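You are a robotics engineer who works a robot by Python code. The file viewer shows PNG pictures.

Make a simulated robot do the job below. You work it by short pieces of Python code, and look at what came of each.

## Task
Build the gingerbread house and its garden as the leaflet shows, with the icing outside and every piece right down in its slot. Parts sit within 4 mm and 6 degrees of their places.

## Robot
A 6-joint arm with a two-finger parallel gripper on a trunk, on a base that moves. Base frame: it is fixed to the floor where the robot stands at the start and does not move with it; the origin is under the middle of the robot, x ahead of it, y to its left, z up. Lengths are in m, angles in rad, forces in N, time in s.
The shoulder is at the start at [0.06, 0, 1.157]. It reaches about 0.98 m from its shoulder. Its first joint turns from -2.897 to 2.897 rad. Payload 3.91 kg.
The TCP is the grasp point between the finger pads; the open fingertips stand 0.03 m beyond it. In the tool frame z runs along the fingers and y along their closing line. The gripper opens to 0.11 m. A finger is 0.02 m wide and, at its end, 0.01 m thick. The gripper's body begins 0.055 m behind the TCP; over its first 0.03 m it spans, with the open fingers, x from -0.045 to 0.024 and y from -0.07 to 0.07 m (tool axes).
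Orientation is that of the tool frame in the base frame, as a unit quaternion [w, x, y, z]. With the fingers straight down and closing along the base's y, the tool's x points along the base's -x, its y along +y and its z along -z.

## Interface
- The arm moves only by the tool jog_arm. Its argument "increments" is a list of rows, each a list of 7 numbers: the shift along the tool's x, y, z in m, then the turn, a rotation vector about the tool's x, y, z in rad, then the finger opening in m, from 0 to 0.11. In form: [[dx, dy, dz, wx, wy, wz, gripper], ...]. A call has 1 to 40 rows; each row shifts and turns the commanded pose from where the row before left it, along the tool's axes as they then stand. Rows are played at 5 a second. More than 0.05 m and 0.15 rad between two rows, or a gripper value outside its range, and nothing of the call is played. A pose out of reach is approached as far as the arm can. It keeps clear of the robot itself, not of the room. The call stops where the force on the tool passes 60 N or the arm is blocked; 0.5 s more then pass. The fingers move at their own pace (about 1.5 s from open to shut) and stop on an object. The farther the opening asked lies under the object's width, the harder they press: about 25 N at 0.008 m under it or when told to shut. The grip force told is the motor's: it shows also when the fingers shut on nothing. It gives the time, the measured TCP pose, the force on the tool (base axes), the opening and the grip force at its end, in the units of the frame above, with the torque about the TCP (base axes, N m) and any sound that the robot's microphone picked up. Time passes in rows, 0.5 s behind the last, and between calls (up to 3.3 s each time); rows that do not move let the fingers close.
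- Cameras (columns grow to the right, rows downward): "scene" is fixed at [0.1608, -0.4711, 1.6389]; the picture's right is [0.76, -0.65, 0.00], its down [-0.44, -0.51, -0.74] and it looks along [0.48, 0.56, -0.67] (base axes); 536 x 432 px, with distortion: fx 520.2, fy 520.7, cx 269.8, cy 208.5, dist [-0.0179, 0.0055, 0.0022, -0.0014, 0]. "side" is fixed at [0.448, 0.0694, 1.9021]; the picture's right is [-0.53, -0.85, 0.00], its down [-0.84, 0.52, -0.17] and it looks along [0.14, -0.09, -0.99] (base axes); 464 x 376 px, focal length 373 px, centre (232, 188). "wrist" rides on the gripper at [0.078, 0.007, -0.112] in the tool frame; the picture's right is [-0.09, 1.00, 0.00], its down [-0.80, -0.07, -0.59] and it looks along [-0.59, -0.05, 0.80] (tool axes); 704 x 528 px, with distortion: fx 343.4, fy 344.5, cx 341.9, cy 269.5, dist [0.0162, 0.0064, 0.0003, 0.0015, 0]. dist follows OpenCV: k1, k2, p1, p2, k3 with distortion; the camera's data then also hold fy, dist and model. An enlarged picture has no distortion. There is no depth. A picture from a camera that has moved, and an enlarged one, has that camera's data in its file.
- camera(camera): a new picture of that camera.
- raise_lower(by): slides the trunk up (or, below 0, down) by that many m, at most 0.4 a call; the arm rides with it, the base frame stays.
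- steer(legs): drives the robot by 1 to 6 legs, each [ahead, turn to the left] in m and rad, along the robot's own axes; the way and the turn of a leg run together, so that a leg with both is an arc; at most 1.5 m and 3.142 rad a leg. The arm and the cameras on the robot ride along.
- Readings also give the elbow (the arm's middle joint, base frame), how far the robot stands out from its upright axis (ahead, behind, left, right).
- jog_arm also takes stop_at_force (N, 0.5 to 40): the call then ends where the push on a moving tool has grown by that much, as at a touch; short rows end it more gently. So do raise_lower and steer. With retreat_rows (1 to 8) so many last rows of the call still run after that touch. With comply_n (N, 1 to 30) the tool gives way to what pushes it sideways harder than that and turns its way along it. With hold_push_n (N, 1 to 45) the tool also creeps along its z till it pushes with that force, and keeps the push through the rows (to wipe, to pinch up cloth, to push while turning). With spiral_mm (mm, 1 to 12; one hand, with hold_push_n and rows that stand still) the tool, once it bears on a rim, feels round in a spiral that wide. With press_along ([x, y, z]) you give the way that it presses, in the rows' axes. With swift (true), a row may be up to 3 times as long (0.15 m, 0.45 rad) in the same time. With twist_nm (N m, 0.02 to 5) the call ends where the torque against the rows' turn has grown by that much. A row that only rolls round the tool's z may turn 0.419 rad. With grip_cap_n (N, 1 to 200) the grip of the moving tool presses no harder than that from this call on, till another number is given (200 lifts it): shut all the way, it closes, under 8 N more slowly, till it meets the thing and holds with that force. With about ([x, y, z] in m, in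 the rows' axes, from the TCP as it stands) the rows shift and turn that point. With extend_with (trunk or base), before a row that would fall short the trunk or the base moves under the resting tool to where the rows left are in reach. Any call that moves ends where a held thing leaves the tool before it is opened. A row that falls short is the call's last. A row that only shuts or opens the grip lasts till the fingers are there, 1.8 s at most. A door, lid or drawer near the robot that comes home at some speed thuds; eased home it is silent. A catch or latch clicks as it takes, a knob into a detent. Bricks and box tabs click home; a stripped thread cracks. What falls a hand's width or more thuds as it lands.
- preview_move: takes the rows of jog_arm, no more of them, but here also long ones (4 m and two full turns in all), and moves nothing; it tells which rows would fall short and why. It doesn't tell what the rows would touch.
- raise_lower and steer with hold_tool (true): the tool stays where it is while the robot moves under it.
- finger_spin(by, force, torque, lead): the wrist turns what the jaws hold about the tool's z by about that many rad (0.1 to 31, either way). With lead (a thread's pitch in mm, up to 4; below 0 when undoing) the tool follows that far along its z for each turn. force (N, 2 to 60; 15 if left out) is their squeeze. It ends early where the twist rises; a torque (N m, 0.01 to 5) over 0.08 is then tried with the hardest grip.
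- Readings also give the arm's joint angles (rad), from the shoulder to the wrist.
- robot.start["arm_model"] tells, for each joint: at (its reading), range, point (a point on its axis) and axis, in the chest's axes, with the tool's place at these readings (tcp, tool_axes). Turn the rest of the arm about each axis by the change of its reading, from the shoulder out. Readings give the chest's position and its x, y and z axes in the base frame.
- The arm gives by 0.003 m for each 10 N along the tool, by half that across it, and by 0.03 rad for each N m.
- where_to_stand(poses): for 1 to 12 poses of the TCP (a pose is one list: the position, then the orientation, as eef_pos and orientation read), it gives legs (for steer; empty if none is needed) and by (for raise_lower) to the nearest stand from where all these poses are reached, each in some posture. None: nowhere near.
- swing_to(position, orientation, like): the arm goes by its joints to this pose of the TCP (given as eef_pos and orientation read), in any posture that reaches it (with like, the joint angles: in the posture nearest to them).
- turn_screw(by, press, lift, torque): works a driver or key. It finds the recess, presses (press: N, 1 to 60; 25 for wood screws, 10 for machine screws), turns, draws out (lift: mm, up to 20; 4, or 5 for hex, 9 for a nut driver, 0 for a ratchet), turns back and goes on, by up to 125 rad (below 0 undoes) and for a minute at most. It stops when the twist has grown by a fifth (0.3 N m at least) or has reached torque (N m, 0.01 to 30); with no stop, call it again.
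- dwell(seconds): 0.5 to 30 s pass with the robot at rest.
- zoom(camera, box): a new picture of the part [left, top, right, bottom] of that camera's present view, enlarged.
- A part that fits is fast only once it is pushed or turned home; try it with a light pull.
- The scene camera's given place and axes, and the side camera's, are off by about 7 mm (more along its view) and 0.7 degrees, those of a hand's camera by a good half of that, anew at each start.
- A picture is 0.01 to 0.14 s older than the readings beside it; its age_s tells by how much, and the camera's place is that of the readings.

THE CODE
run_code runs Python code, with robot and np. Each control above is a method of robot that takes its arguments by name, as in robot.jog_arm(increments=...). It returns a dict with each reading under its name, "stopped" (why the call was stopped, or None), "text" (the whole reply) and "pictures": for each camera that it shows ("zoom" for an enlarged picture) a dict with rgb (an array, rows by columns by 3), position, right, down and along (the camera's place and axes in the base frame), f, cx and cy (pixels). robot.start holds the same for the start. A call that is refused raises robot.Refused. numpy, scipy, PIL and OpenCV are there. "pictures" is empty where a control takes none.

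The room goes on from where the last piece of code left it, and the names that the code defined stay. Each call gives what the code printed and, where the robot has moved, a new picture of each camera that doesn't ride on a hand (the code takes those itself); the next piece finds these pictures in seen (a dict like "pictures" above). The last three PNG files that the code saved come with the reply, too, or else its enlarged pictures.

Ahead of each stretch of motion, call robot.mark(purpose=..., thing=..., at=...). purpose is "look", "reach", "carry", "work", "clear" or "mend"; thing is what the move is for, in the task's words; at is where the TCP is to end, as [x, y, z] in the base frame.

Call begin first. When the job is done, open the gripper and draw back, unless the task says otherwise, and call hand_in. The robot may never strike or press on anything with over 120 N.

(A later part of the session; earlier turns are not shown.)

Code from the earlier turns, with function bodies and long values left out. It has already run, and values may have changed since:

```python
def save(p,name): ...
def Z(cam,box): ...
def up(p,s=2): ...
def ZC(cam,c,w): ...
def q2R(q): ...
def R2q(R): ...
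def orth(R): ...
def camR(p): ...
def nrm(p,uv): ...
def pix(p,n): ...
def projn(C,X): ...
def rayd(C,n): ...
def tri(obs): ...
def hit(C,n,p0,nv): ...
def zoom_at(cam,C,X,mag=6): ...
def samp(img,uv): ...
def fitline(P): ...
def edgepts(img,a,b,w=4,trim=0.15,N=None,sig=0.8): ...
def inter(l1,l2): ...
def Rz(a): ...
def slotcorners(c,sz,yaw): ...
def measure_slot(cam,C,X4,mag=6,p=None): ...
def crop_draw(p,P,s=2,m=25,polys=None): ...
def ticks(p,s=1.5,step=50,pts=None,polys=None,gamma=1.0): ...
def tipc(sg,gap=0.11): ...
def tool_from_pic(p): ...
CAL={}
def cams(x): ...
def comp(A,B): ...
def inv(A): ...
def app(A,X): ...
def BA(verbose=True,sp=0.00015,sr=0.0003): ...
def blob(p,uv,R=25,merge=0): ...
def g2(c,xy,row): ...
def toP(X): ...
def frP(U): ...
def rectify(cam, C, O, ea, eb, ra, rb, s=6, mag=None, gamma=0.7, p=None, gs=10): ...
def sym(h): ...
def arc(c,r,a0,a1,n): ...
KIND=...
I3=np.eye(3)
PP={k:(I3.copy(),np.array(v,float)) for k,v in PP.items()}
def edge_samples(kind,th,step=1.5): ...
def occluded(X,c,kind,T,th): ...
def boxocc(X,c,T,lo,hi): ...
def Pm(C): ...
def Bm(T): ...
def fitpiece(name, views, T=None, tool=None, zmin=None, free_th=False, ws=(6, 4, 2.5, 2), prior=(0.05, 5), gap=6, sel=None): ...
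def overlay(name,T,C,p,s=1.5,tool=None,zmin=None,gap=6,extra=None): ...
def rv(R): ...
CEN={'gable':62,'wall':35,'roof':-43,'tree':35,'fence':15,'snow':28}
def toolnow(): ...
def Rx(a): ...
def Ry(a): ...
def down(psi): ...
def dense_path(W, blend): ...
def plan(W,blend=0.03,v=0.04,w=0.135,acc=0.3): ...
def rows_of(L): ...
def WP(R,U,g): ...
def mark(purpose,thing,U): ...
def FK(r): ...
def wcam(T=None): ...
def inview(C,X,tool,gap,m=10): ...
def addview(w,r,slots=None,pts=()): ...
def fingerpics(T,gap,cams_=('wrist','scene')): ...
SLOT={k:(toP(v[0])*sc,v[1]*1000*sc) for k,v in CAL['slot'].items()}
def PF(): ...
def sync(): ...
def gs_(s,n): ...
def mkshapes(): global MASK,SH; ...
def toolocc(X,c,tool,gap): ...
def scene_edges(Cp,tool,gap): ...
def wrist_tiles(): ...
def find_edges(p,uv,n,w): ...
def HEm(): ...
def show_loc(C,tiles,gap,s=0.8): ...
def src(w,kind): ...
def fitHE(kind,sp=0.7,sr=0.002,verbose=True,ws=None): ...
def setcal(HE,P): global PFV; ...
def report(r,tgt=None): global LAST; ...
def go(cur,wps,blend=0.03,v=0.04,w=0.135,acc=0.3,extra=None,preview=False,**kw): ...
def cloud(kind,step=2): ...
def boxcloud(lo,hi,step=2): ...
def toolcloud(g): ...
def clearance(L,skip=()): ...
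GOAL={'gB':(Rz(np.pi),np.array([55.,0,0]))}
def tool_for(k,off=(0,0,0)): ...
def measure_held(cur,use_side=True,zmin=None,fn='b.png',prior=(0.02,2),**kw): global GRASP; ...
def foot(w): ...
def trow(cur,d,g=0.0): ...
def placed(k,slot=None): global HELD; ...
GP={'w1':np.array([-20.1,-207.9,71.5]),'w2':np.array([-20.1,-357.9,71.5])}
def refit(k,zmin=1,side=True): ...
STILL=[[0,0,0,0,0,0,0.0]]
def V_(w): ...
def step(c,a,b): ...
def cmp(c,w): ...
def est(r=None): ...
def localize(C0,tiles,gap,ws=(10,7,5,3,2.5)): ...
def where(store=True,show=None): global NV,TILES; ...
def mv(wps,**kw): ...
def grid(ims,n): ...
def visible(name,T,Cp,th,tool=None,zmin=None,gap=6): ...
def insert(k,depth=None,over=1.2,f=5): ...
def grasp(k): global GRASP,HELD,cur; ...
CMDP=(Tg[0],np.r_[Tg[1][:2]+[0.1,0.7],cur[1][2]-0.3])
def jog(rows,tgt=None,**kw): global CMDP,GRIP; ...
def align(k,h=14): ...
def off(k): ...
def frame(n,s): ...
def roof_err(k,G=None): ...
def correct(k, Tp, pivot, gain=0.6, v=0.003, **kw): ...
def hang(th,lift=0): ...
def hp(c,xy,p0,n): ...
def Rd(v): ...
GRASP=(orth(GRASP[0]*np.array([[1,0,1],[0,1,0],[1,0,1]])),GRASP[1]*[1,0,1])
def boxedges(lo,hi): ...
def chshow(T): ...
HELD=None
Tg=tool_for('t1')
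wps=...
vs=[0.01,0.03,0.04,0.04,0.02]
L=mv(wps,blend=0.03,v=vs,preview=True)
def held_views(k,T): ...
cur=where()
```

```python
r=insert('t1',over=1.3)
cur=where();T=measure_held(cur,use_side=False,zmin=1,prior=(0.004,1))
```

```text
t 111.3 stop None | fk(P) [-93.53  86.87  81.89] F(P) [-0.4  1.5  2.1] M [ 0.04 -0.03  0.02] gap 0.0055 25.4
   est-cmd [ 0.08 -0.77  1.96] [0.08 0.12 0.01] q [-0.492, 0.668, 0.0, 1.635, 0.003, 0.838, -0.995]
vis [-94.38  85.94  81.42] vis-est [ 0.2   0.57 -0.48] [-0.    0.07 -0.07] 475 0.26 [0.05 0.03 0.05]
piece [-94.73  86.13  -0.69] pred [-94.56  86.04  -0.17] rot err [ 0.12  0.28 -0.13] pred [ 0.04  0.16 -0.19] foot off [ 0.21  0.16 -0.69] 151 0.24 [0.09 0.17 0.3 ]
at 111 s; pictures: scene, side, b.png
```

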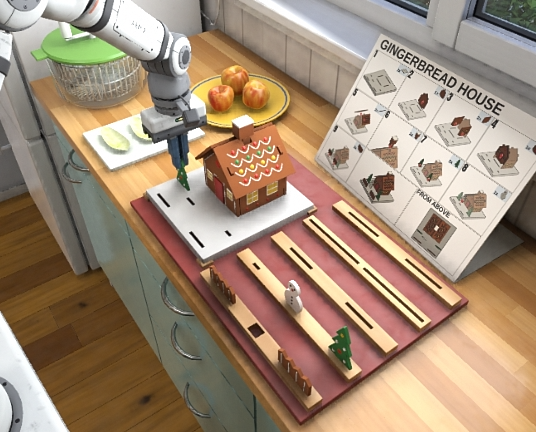

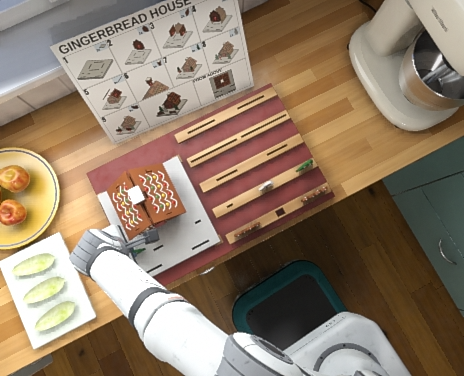

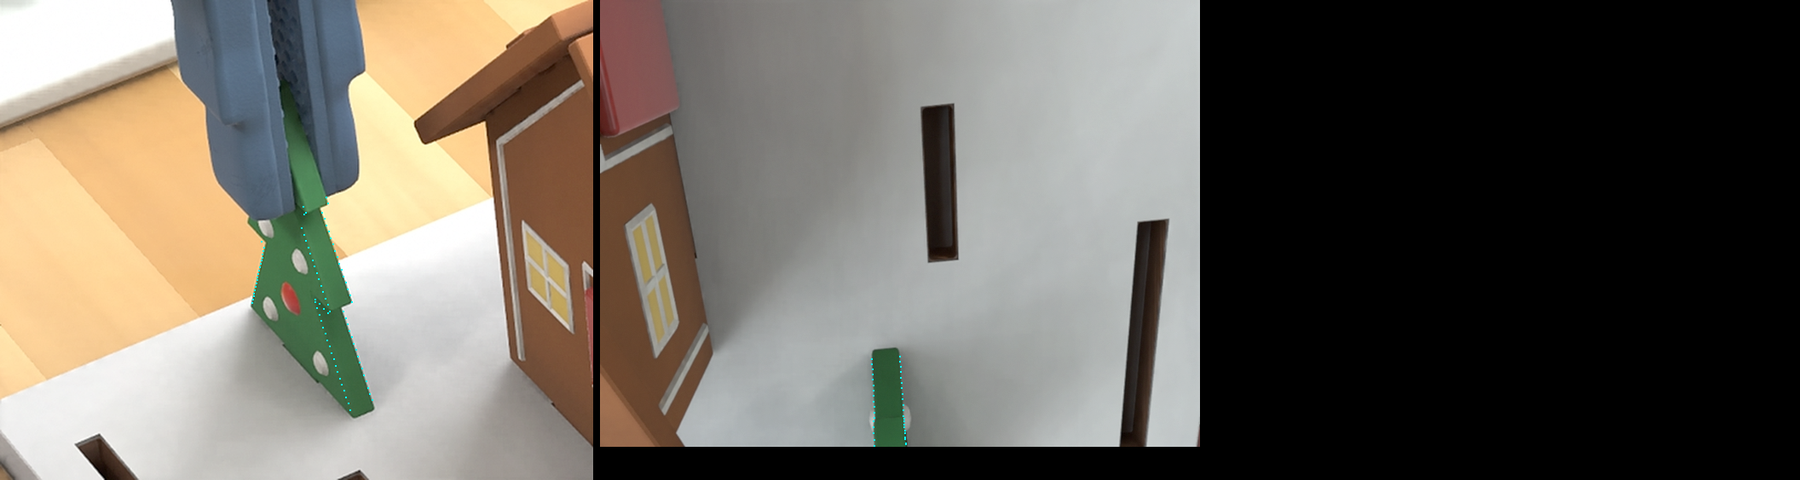

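```python
placed('t1','treeL');PP['t1']=GOAL['t1']
wps=[(CMDP[0],CMDP[1]+[0,0,58],0.018),(down(90),[-118,0,148],0.022),(down(90),GP['t2']+[0,0,75],0.028),(down(90),GP['t2'],0.024)];vs=[0.025,0.04,0.04,0.025]
mark('clear','left tree',wps[0][1])
r=jog([[0,0,0,0,0,0,0.018]])
L=mv(wps,blend=[0.02,0.04,0.03],v=vs,preview=True);clearance(L)
```

```text
t 111.9 stop None | fk(P) [-94.24  86.36  79.38] F(P) [-0.6  0.7  0.1] M [ 0.01  0.   -0.02] gap 0.0184 0.0
    {'mean force': [-0.05, 0.05, 1.18]}
   est-cmd [-0.46 -0.39 -0.69] [0.07 0.14 0.01] q [-0.492, 0.67, 0.0, 1.639, 0.003, 0.833, -0.995]
20 every row is in reach
T:t1 6 | T:t1 6 | T:t1 6 | T:t1 19 | T:r1 23 | T:r1 21 | T:r2 25 | T:r2 27 | T:r2 46 |  |  |  |  |  |  | T:t2 55 | T:t2 42 | T:t2 22 | T:t2 10 | T:t2 9 | T:t2 9
at 112 s; pictures: scene, side
```

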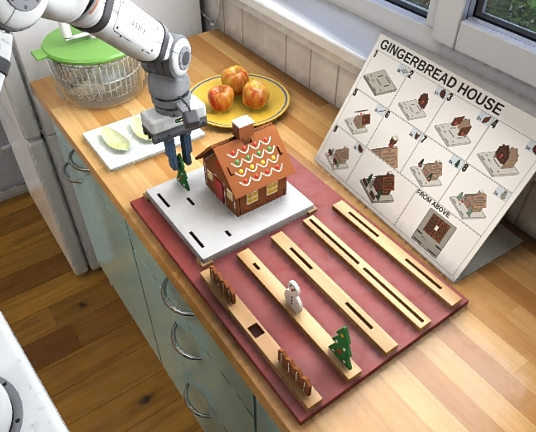

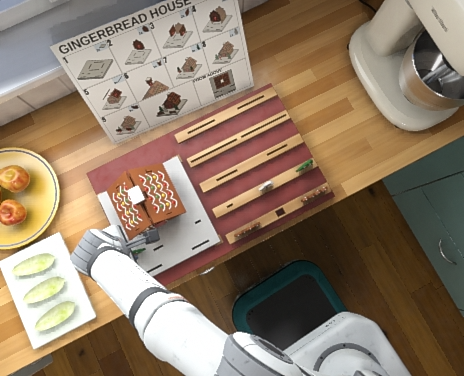

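```python
mark('reach','tree',GP['t2'])
r=mv(wps,blend=[0.02,0.04,0.03],v=vs)
cur=where();print(rv(cur[0]@down(90).T),GP['t2'])
up(Z('wrist',[235,100,470,320]),0.7).save('a.png')
```

```text
t 116.3 stop None | fk(P) [ -93.84 -398.05   75.12] F(P) [ 0.7  1.1 -0.3] M [-0.01 -0.02  0.02] gap 0.0242 0.1
   est-cmd [ 0.71 -2.14 -0.6 ] [ 0.21  0.23 -0.02] q [0.422, 0.555, 0.0, 1.874, 0.003, 0.717, -1.911]
vis [ -94.56 -398.5    75.49] vis-est [-0.23  1.11  0.59] [ 0.   -0.   -0.01] 168 0.53 [0.14 0.15 0.26]
[ 0.2134  0.2316 -0.0252] [ -95.0375 -397.4687   75.5   ]
at 116 s; pictures: scene, side, a.png
```

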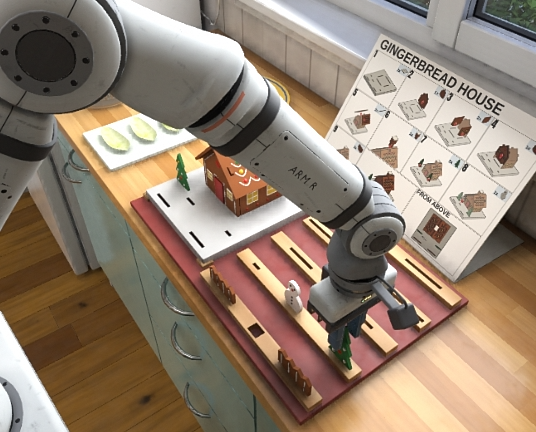

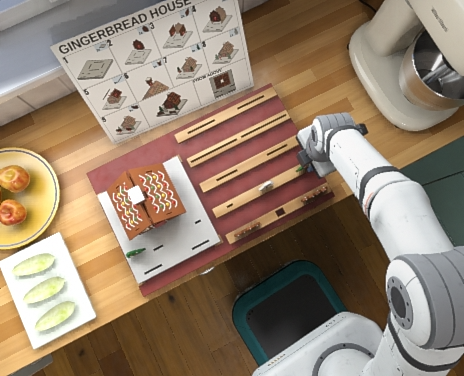

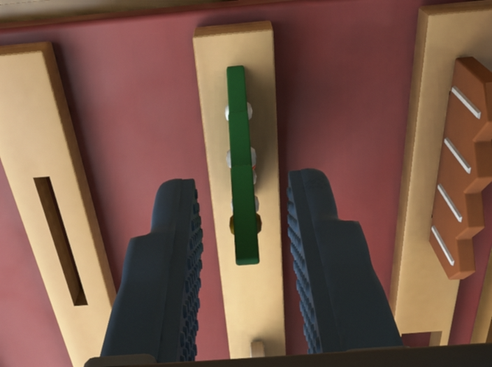

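```python
grasp('t2')
Tg=tool_for('t2');print(Tg[1])
wps=[(CMDP[0],CMDP[1]+[0,0,20],0),(CMDP[0],CMDP[1]+[0,0,98],0),(Tg[0],Tg[1]+[-4,0,80],0),(Tg[0],Tg[1]+[0,0,16],0)];vs=[0.01,0.035,0.04,0.025]
L=mv(wps,blend=0.04,v=vs,preview=True);clearance(L+[WP(Tg[0],Tg[1],0.018)])
```

```text
t 117.0 stop None | fk(P) [ -94.42 -397.76   75.35] F(P) [-0.1  0.9 -0.4] M [0.03 0.   0.  ] gap 0.0055 25.5
    {'mean force': [0.01, 0.1, 0.0]}
   est-cmd [ 0.14 -0.75 -0.88] [-0.13 -0.24 -0.07] q [0.421, 0.55, 0.0, 1.883, 0.0, 0.703, -1.906]
vis [ -95.48 -397.76   75.24] vis-est [-0.58  0.46  0.62] [ 0.  0. -0.] 167 0.52 [0.14 0.14 0.24]
[-0.4724 -0.1122 80.7899]
[-95.02   -86.2896  80.7913]
17 every row is in reach
 |  |  |  |  |  |  |  H:sn 49 |  H:sn 27 |  H:sn 26 |  H:sn 45 |  |  H:r2 57 |  H:r2 33 | T:r2 41 H:r2 27 | T:r2 24 H:r2 25 | T:r2 15 H:r2 24 | T:r2 13 H:r2 24 | T:r2 7 H:r2 24
at 117 s; pictures: scene, side, a.png
```

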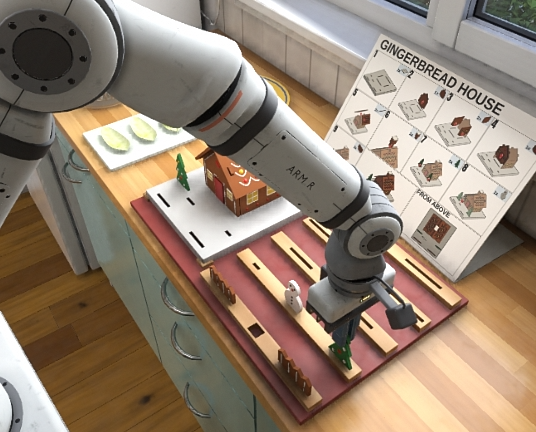

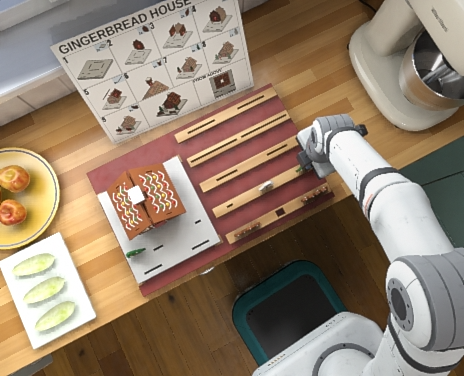

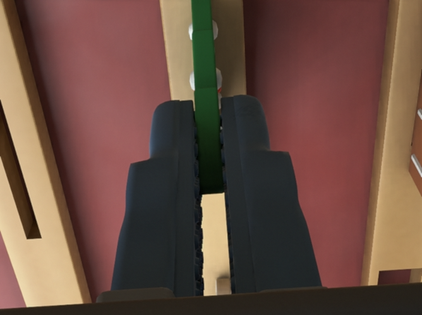

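```python
mark('carry','right tree',Tg[1])
r=mv(wps,blend=0.04,v=vs,extra=STILL)
cur=where();T=measure_held(cur,use_side=False,ws=(6,4,3,2),prior=(0.004,1));print(GRASP)
```

```text
t 120.8 stop None | fk(P) [-95.29 -84.9   95.76] F(P) [-0.8 -0.6  0.2] M [-0.02 -0.01 -0.03] gap 0.0054 24.6
   est-cmd [-0.87  0.35 -0.51] [ 0.01 -0.09 -0.03] q [-0.206, 0.501, 0.0, 1.899, -0.003, 0.74, -1.278]
vis [-95.31 -85.89  96.96] vis-est [0.58 0.04 0.67] [ 0.   -0.01  0.02] 408 0.25 [0.09 0.07 0.06]
piece [-95.11 -85.72  15.42] pred [-95.14 -85.59  16.16] rot err [ 0.05 -0.11 -0.01] pred [ 0.01 -0.1  -0.01] foot off [-0.09  0.29 15.42] 215 0.25 [0.05 0.12 0.14]
(array([[ 0.    , -1.    ,  0.0029],
       [-1.    , -0.    , -0.0007],
       [ 0.0007, -0.0029, -1.    ]]), array([-0.3439,  0.0338, 81.5354]))
at 121 s; pictures: scene, side, b.png
```

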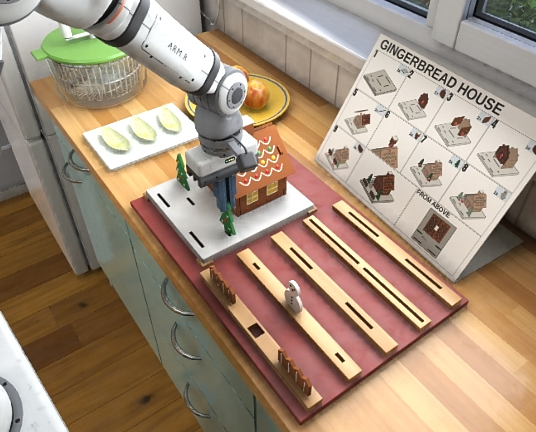

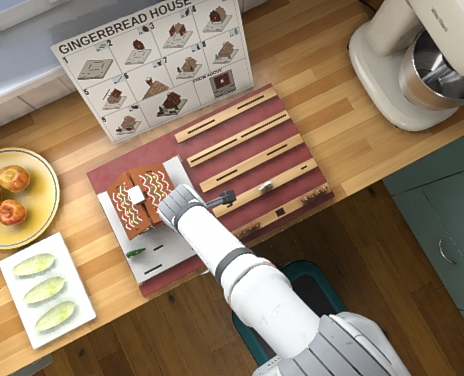

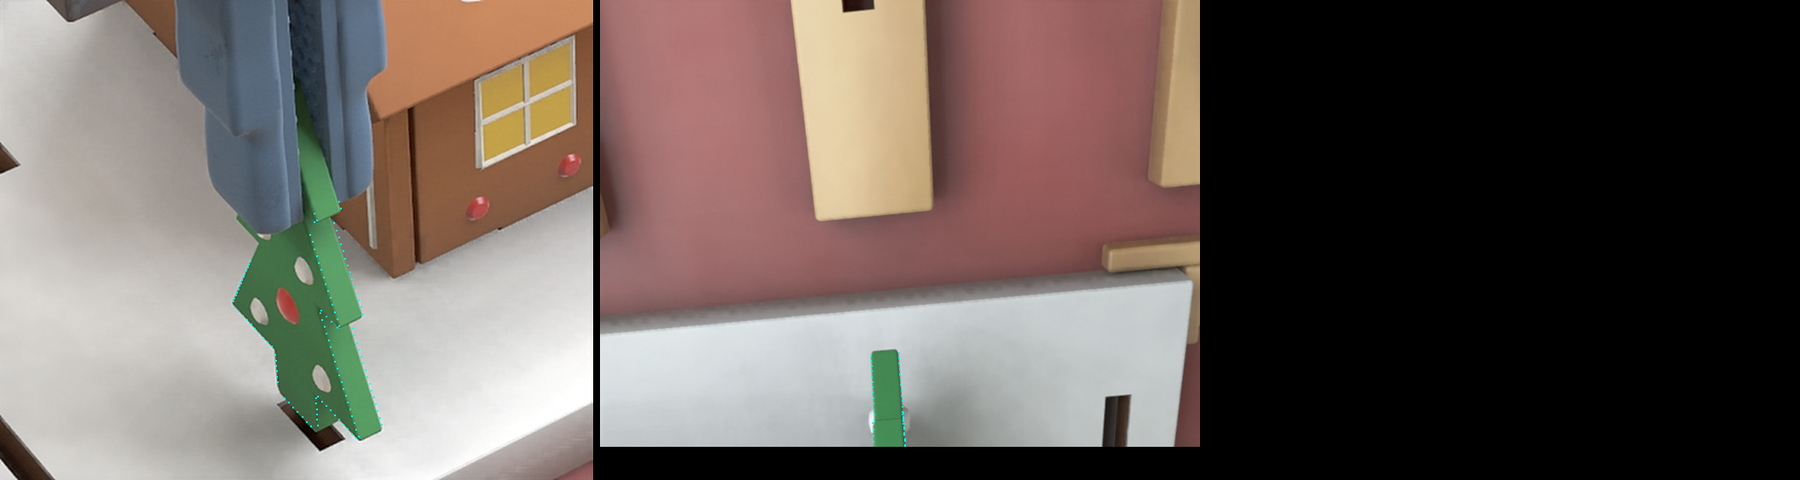

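```python
r=insert('t2',over=1.5)
cur=where();T=measure_held(cur,use_side=False,zmin=1,prior=(0.004,1))
H_,G_=HELD,GRASP
for lean in(0,15,20,25,30):
    R=Rx(-np.radians(lean))@down(90);Tl=(R,np.array([0,0,46])-R[:,2]*18);HELD='sn';GRASP=inv(Tl);Ts=comp(GOAL['sn'],Tl)
    print(lean,Ts[1],end=' ');clearance([WP(Ts[0],Ts[1],0.02)])
HELD,GRASP=H_,G_
```

```text
t 123.4 stop stopped in row 9: the force on the tool changed by as much as was asked; the commanded pose now lies on the row's line, as far along as the tool got | fk(P) [-95.34 -85.93  80.28] F(P) [-0.8  1.2  1.3] M [-0.    0.02  0.02] gap 0.0054 24.8
    {'stopped in row 9': "the force on the tool changed by as much as was asked; the commanded pose now lies on the row's line, as far along as the tool got"}
   est-cmd [-1.11 -0.52  0.  ] [ 0.01 -0.09 -0.06] q [-0.204, 0.527, 0.0, 1.908, -0.003, 0.705, -1.279]
vis [-95.34 -86.63  81.01] vis-est [0.7  0.47 0.36] [-0.   -0.03  0.05] 400 0.26 [0.09 0.07 0.06]
piece [-95.17 -86.41  -0.83] pred [-95.13 -86.46  -0.53] rot err [ 0.05 -0.12  0.05] pred [ 0.04 -0.13 -0.01] foot off [-0.14 -0.4  -0.83] 162 0.25 [0.08 0.14 0.28]
0 [-108.   32.   64.] T:r1 0 H:t1 14
15 [-108.       36.6587   63.3867] T:r1 9 H:t1 14
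20 [-108.       38.1564   62.9145] T:r1 14 H:t1 14
25 [-108.       39.6071   62.3135] T:r1 16 H:t1 14
30 [-108.       41.       61.5885] T:r1 16 H:t1 14
at 123 s; pictures: scene, side, b.png
```

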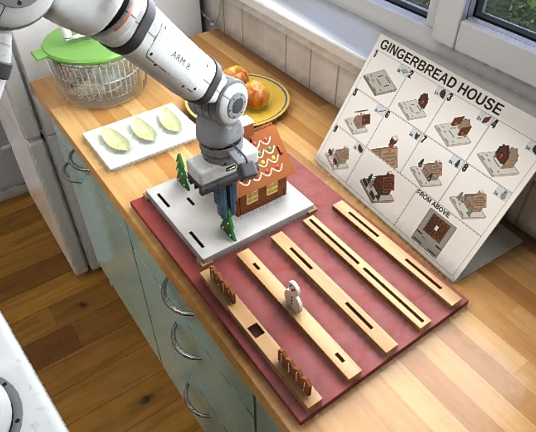

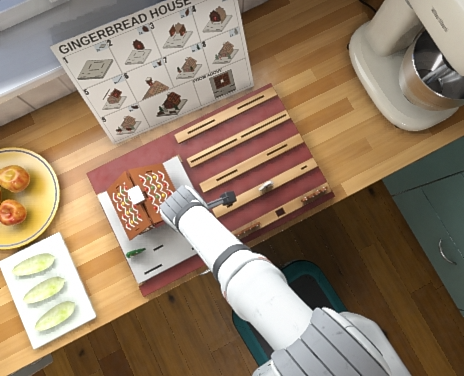

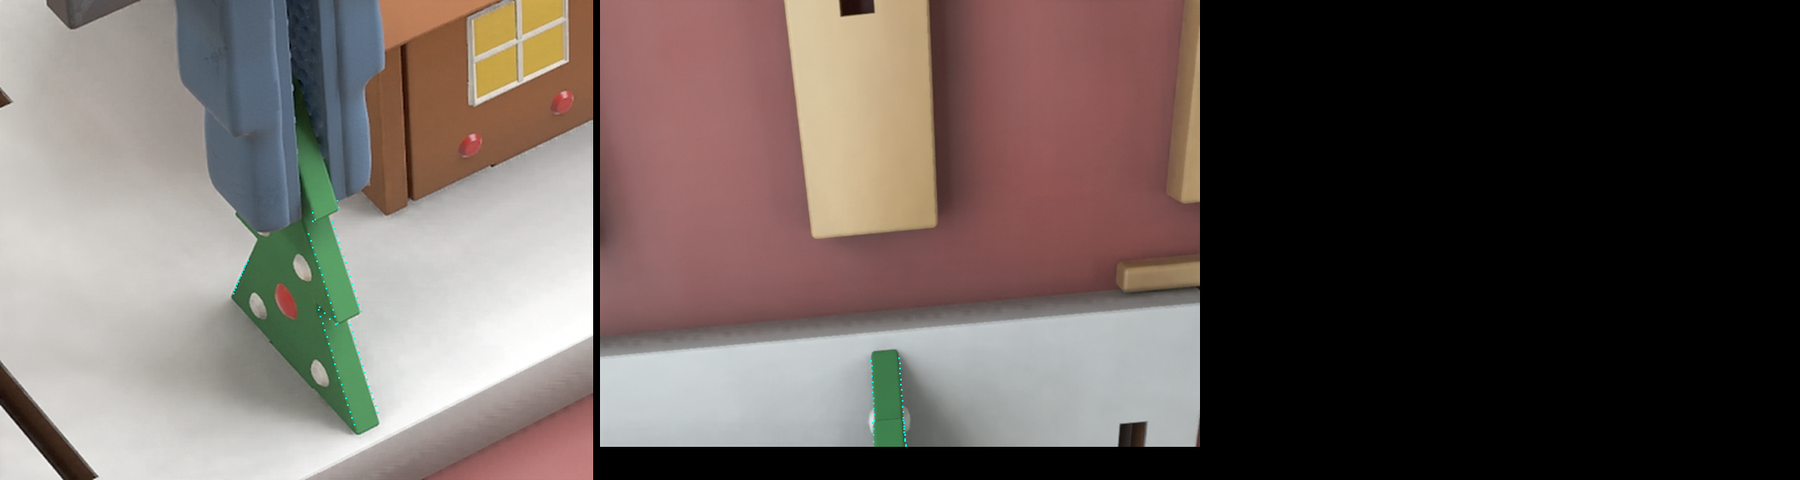

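```python
placed('t2','treeR');PP['t2']=GOAL['t2']
RS=Rx(-np.radians(22))@down(90);GP['sn']=PP['sn'][1]+np.array([0,0,46])-RS[:,2]*18
wps=[(CMDP[0],CMDP[1]+[0,0,58],0.018),(RS,GP['sn']+[0,8,75],0.028),(RS,GP['sn'],0.024)];vs=[0.025,0.04,0.025]
mark('clear','right tree',wps[0][1])
r=jog([[0,0,0,0,0,0,0.018]])
L=mv(wps,blend=[0.02,0.03],v=vs,preview=True);clearance(L)
mark('reach','snowman',GP['sn'])
r=mv(wps,blend=[0.02,0.03],v=vs)
cur=where();print(rv(cur[0]@RS.T),GP['sn'])
up(Z('wrist',[235,100,470,320]),0.7).save('a.png')
```

```text
t 123.9 stop None | fk(P) [-95.04 -86.77  80.01] F(P) [-0.4  0.8  0.2] M [-0.02 -0.01  0.  ] gap 0.0184 0.0
    {'mean force': [0.04, 0.13, 0.49]}
   est-cmd [-0.95 -1.54 -0.78] [ 0.08 -0.07 -0.08] q [-0.202, 0.527, 0.0, 1.909, -0.002, 0.703, -1.281]
12 every row is in reach
T:t2 6 | T:t2 6 | T:t2 6 | T:t2 21 | T:t2 34 |  |  |  | T:sn 47 | T:sn 25 | T:sn 10 | T:sn 9 | T:sn 9
t 126.8 stop None | fk(P) [ -94.66 -275.83   57.44] F(P) [ 1.2 -0.3 -1.2] M [-0.01 -0.01  0.02] gap 0.0243 0.0
   est-cmd [ 0.53 -0.31  0.35] [ 0.01  0.01 -0.07] q [0.023, 0.565, 0.0, 1.983, -0.607, 0.716, -1.019]
vis [ -95.14 -275.55   57.19] vis-est [-0.59  0.91 -0.3 ] [ 0.    0.   -0.01] 57 0.42 [0.24 0.16 0.51]
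[ 0.0078  0.008  -0.0702] [ -95.0836 -276.155    57.1393]
at 127 s; pictures: scene, side, a.png
```

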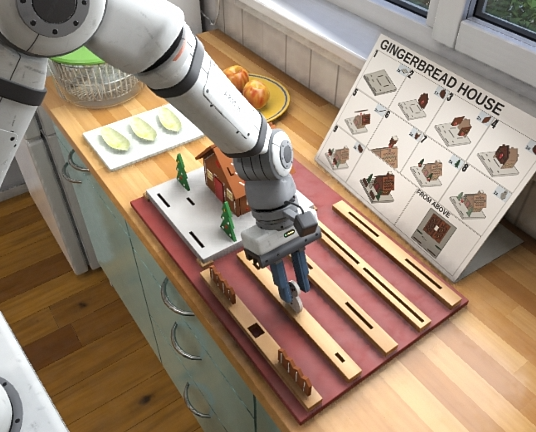

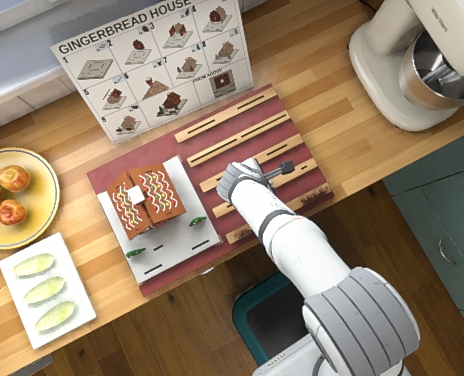

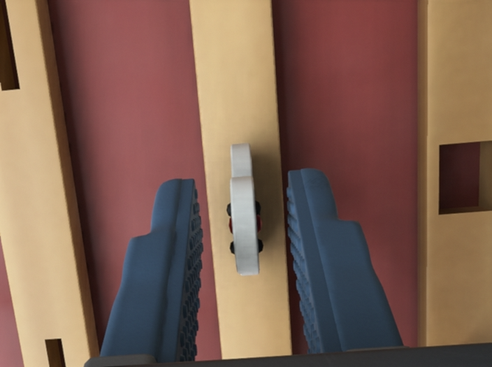

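```python
grasp('sn')
Tg=tool_for('sn');print(Tg[1])
wps=[(CMDP[0],CMDP[1]+[0,0,20],0),(CMDP[0],CMDP[1]+[-3,0,75],0),(Tg[0],Tg[1]+[-30,-110,78],0),(Tg[0],Tg[1]+[-12,0,62],0),(Tg[0],Tg[1]+[0,0,16],0)];vs=[0.01,0.03,0.04,0.04,0.02]
L=mv(wps,blend=0.03,v=vs,preview=True);clearance(L+[WP(Tg[0],Tg[1],0.02)])
```

```text
t 127.5 stop None | fk(P) [ -94.68 -275.66   57.12] F(P) [-0.8 -1.1  0.4] M [ 0.02  0.01 -0.01] gap 0.0053 24.9
    {'mean force': [-0.05, -0.22, -0.02]}
   est-cmd [ 0.17 -0.21  0.11] [ 0.03 -0.02 -0.07] q [0.023, 0.565, 0.0, 1.984, -0.607, 0.714, -1.018]
vis [ -95.55 -275.57   57.08] vis-est [-0.63  0.79 -0.17] [ 0.    0.   -0.01] 58 0.5 [0.24 0.16 0.51]
[-16.6359  -0.4542  60.8248]
[-108.02     39.3223   62.6322]
17 every row is in reach
 |  |  |  |  |  |  |  |  H:f1 57 | T:t2 55 H:t2 39 | T:t2 37 H:t2 33 | T:r1 39 H:t2 34 | T:r2 43 H:t2 46 | T:r1 38 H:r1 53 | T:r1 33 H:t1 33 | T:r1 28 H:t1 24 | T:r1 24 H:t1 17 | T:r1 23 H:t1 16 | T:r1 16 H:t1 14
at 128 s; pictures: scene, side, a.png
```

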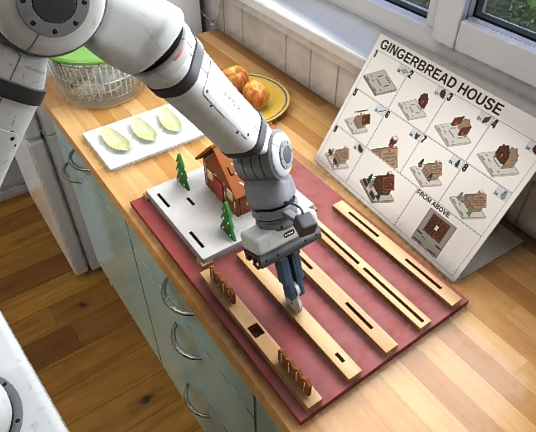

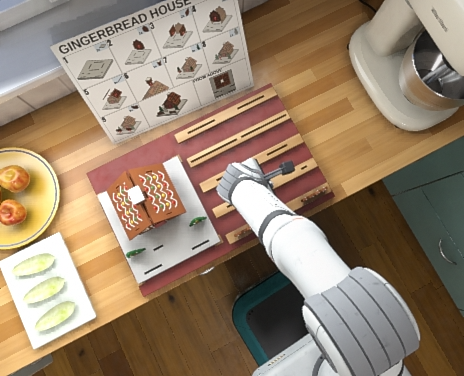

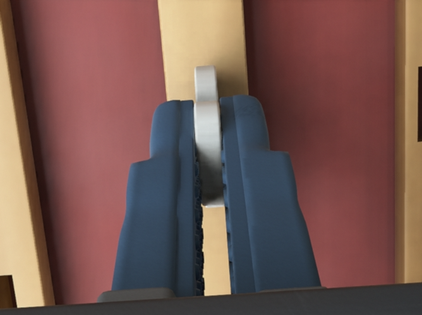

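```python
mark('carry','snowman',Tg[1])
r=mv(wps,blend=0.03,v=vs,extra=STILL)
cur=where();T=measure_held(cur,use_side=False,ws=(5,4,3,2),prior=(0.003,0.6));print(GRASP)
p=zoom_at('scene',CAL['scene'],frP([-108,32,25]),13);overlay('sn',T,CAL['scene'],p,1.6,tool=cur).save('a.png')
```

```text
t 131.2 stop None | fk(P) [-108.16   40.38   79.81] F(P) [-0.1 -1.5 -1. ] M [0.   0.   0.06] gap 0.0052 24.6
   est-cmd [-0.52 -0.82  1.32] [-0.02  0.04 -0.06] q [-0.55, 0.705, 0.0, 1.62, -0.349, 1.079, -0.728]
vis [-108.56   39.51   79.74] vis-est [-0.02  1.01 -0.21] [-0.1   0.02 -0.06] 467 0.31 [0.07 0.03 0.05]
piece [-108.67   31.74   17.14] pred [-108.62   32.06   17.13] rot err [-0.13  0.09 -0.08] pred [-0.12  0.06 -0.12] foot off [-0.69 -0.28 17.14] 84 0.29 [0.14 0.32 0.32]
(array([[-0.0008, -0.9275,  0.3738],
       [-1.    ,  0.0003, -0.0015],
       [ 0.0013, -0.3738, -0.9275]]), array([-16.3383,   0.0933,  60.9312]))
at 131 s; pictures: scene, side, b.png, a.png
```

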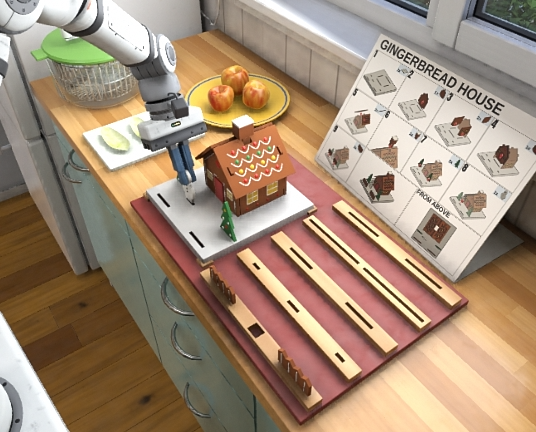

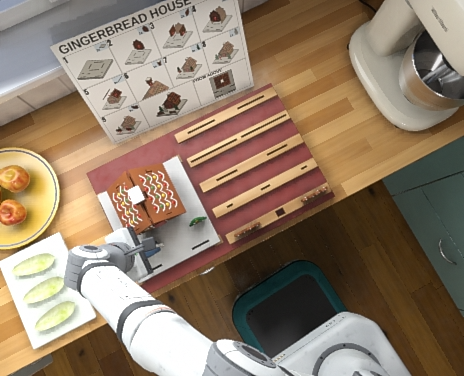

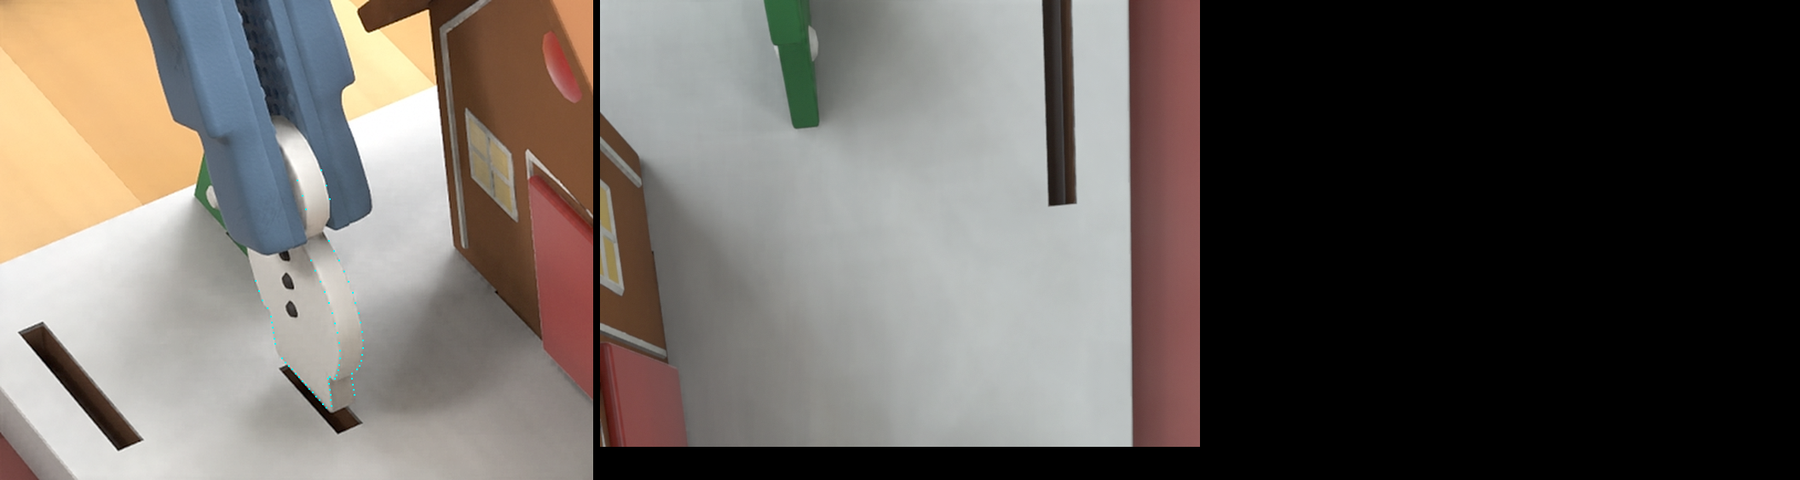

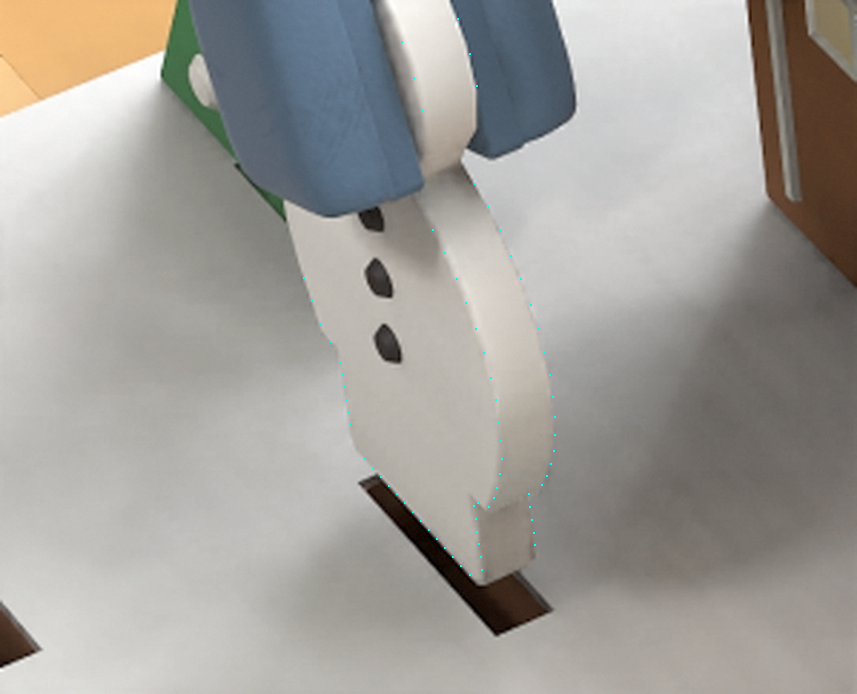

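```python
r=insert('sn',over=1.3)
cur=where();T=measure_held(cur,use_side=False,zmin=1,prior=(0.003,0.6))
```

```text
t 133.9 stop stopped in row 9: the force on the tool changed by as much as was asked; the commanded pose now lies on the row's line, as far along as the tool got | fk(P) [-107.06   40.03   62.44] F(P) [-0.4 -0.7  0.2] M [ 0.01  0.01 -0.01] gap 0.0052 25.2
    {'stopped in row 9': "the force on the tool changed by as much as was asked; the commanded pose now lies on the row's line, as far along as the tool got"}
   est-cmd [-0.09 -1.35  0.  ] [ 0.01  0.04 -0.12] q [-0.548, 0.733, 0.0, 1.623, -0.354, 1.049, -0.716]
vis [-107.74   39.56   62.82] vis-est [-0.32  1.3   0.54] [-0.02  0.02 -0.03] 375 0.27 [0.07 0.03 0.04]
piece [-107.8    32.19   -0.02] pred [-107.85   31.91    0.2 ] rot err [-0.04  0.11 -0.09] pred [-0.03  0.09 -0.11] foot off [ 0.18  0.19 -0.02] 58 0.25 [0.11 0.21 0.28]
at 134 s; pictures: scene, side, b.png
```

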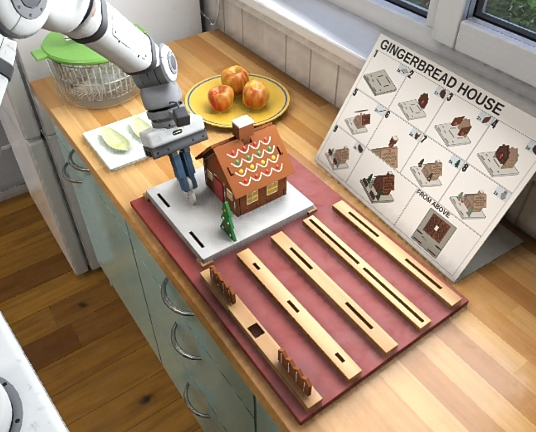

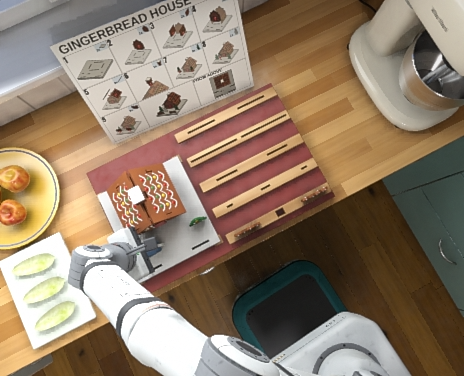

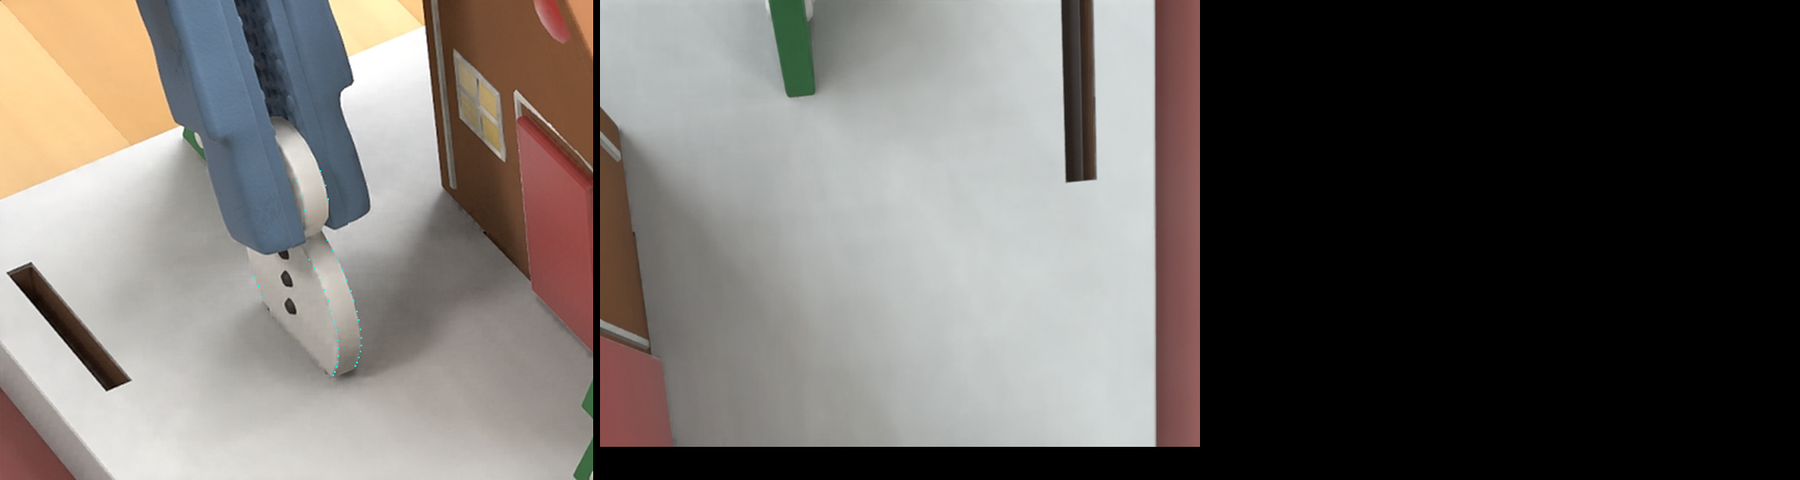

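```python
placed('sn','snow');PP['sn']=GOAL['sn']
for k in('f1','f2'): GP[k]=PP[k][1]+[0,0,41]
wps=[(CMDP[0],CMDP[1]+[0,3,52],0.02),(down(90),[-160,-90,112],0.026),(down(90),GP['f1']+[0,0,65],0.028),(down(90),GP['f1'],0.024)];vs=[0.025,0.04,0.04,0.025]
mark('clear','snowman',wps[0][1])
r=jog([[0,0,0,0,0,0,0.02]])
L=mv(wps,blend=[0.018,0.04,0.03],v=vs,preview=True);clearance(L)
for k in('f1','f2'): clearance([WP(down(90),GOAL[k][1]+[0,0,41],0.022)])
```

```text
t 134.4 stop None | fk(P) [-107.25   39.83   62.47] F(P) [-0.   0.3 -0.4] M [-0.01 -0.   -0.01] gap 0.0204 0.0
    {'mean force': [0.1, -0.03, 0.39]}
   est-cmd [-0.02 -1.33 -0.2 ] [-0.04  0.17 -0.12] q [-0.548, 0.733, 0.0, 1.623, -0.354, 1.051, -0.717]
13 every row is in reach
T:sn 6 | T:sn 6 | T:sn 6 | T:r1 16 | T:r1 26 | T:r1 30 | T:t2 30 | T:t2 37 | T:f1 52 | T:f1 45 | T:f1 27 | T:f1 10 | T:f1 9 | T:f1 9
T:r1 13
T:r2 12
at 134 s; pictures: scene, side
```

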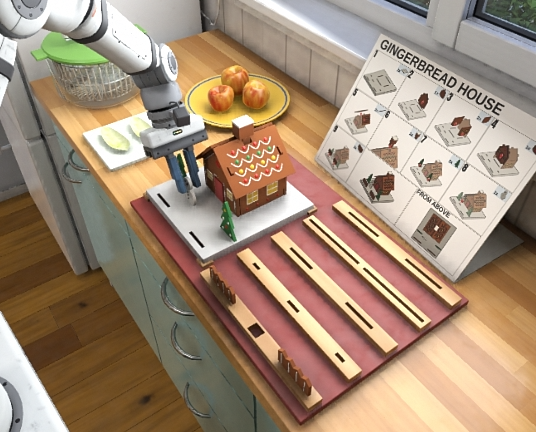

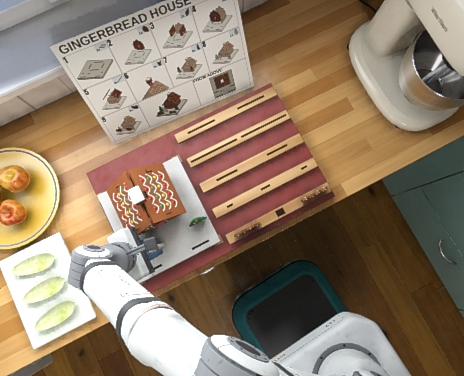

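```python
wps=[(CMDP[0],CMDP[1]+[-2,12,55],0.02),(Rx(-0.2)@down(90),[-150,-40,122],0.026),(down(90),GP['f1']+[0,0,68],0.028),(down(90),GP['f1'],0.024)]
L=mv(wps,blend=[0.018,0.04,0.03],v=vs,preview=True);clearance(L)
mark('reach','fence',GP['f1'])
r=mv(wps,blend=[0.018,0.04,0.03],v=vs)
cur=where();print(rv(cur[0]@down(90).T),GP['f1'])
up(Z('wrist',[235,100,470,320]),0.7).save('a.png')
```

```text
14 every row is in reach
T:sn 6 | T:sn 6 | T:sn 7 | T:r1 18 | T:r1 25 | T:r2 38 | T:r1 36 | T:t2 34 | T:t2 40 | T:f1 52 | T:f1 44 | T:f1 25 | T:f1 10 | T:f1 9 | T:f1 9
t 137.6 stop None | fk(P) [-169.64 -187.23   35.1 ] F(P) [-0.1 -0.3  0.3] M [ 0.01 -0.02  0.  ] gap 0.024 0.0
   est-cmd [-0.28 -0.83 -0.69] [0.07 0.06 0.25] q [-0.016, 0.466, 0.0, 2.22, 0.003, 0.456, -1.477]
vis [-170.58 -188.69   35.58] vis-est [-0.13 -0.03  0.82] [ 0.    0.   -0.01] 130 0.27 [0.06 0.33 0.46]
[0.072  0.0594 0.236 ] [-170.1624 -187.8379   35.45  ]
at 138 s; pictures: scene, side, a.png
```

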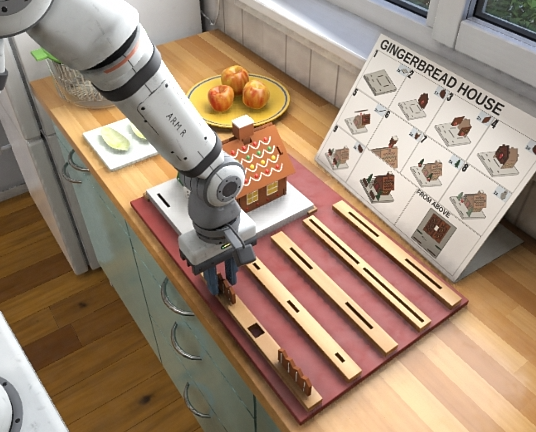

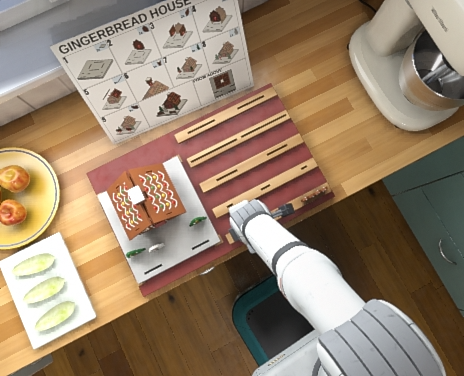

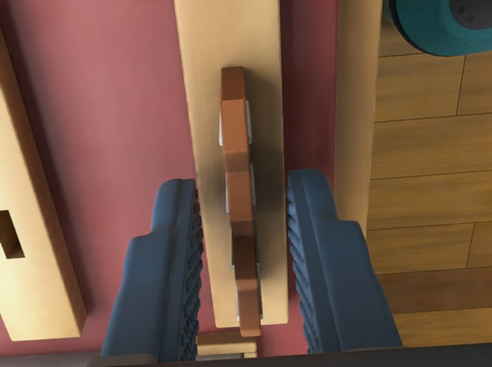

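```python
grasp('f1')
Tg=tool_for('f1');print(Tg[1])
wps=[(CMDP[0],CMDP[1]+[0,0,20],0),(CMDP[0],CMDP[1]+[0,0,58],0),(Tg[0],Tg[1]+[-10,0,50],0),(Tg[0],Tg[1]+[0,0,16],0)];vs=[0.01,0.03,0.04,0.02]
L=mv(wps,blend=0.03,v=vs,preview=True);clearance(L+[WP(Tg[0],Tg[1],0.022)])
```

```text
t 138.4 stop None | fk(P) [-169.63 -187.31   35.1 ] F(P) [0.5 0.1 0.2] M [ 0.01  0.   -0.01] gap 0.0056 24.9
    {'mean force': [0.21, 0.06, -0.13]}
   est-cmd [-0.14 -0.91 -0.76] [0.07 0.06 0.25] q [-0.016, 0.466, 0.0, 2.22, 0.003, 0.456, -1.477]
vis [-170.3  -188.75   34.69] vis-est [-0. -0.  0.] [-0.  0.  0.] 0 -1 [0.6 0.6 0.6]
[-0.8565 -0.1807 40.2399]
[-150.02     65.0921   40.2388]
14 every row is in reach
T:t2 56 | T:t2 58 |  |  |  |  | T:t2 60 | T:r2 48 | T:r2 30 | T:r2 29 H:sn 49 | T:r2 28 H:sn 48 | T:r1 32 H:sn 46 | T:r1 31 H:sn 42 | T:r1 20 H:sn 38 | T:r1 16 H:sn 36 | T:r1 13 H:sn 36
at 138 s; pictures: scene, side, a.png
```

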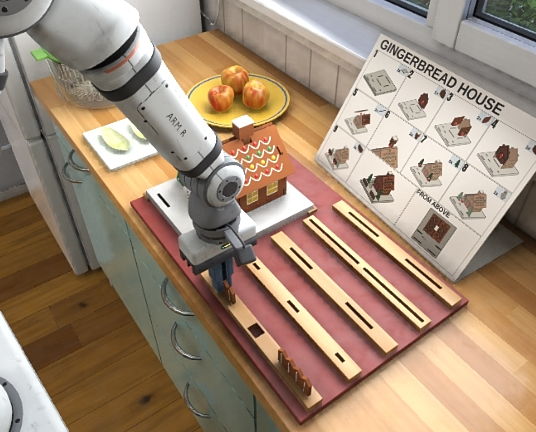

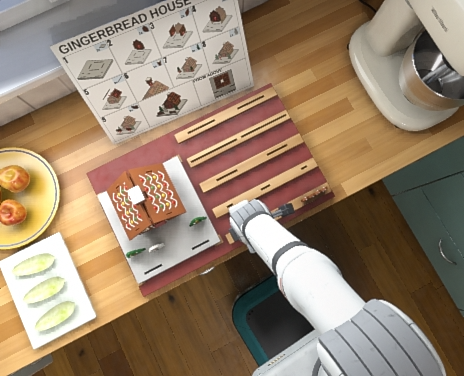

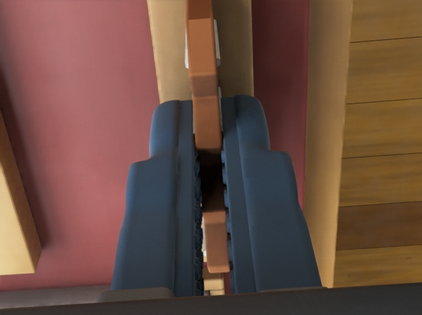

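```python
mark('carry','left fence',Tg[1])
r=mv(wps,blend=0.03,v=vs,extra=STILL)
cur=where();T=measure_held(cur,use_side=False,ws=(7,5,3,2),prior=(0.004,1));print(GRASP)
```

```text
t 141.6 stop None | fk(P) [-149.26   65.82   55.89] F(P) [-0.5  0.3  0.2] M [-0.01 -0.02  0.01] gap 0.0055 25.3
   est-cmd [0.96 0.29 0.37] [0.   0.11 0.17] q [-0.517, 0.6, 0.0, 1.859, 0.002, 0.682, -0.972]
vis [-150.02   64.97   56.43] vis-est [-0.96 -0.41 -0.18] [-0.02  0.01 -0.  ] 179 0.25 [0.29 0.23 0.3 ]
piece [-149.97   65.38   15.49] pred [-150.08   65.86   16.19] rot err [ 0.08 -0.17  0.08] pred [-0.02  0.11  0.16] foot off [ 0.06 -0.61 15.49] 195 0.17 [0.05 0.16 0.16]
(array([[ 0.0014, -1.    ,  0.0004],
       [-1.    , -0.0014,  0.0039],
       [-0.0039, -0.0004, -1.    ]]), array([-0.3673, -0.0829, 40.939 ]))
at 142 s; pictures: scene, side, b.png
```

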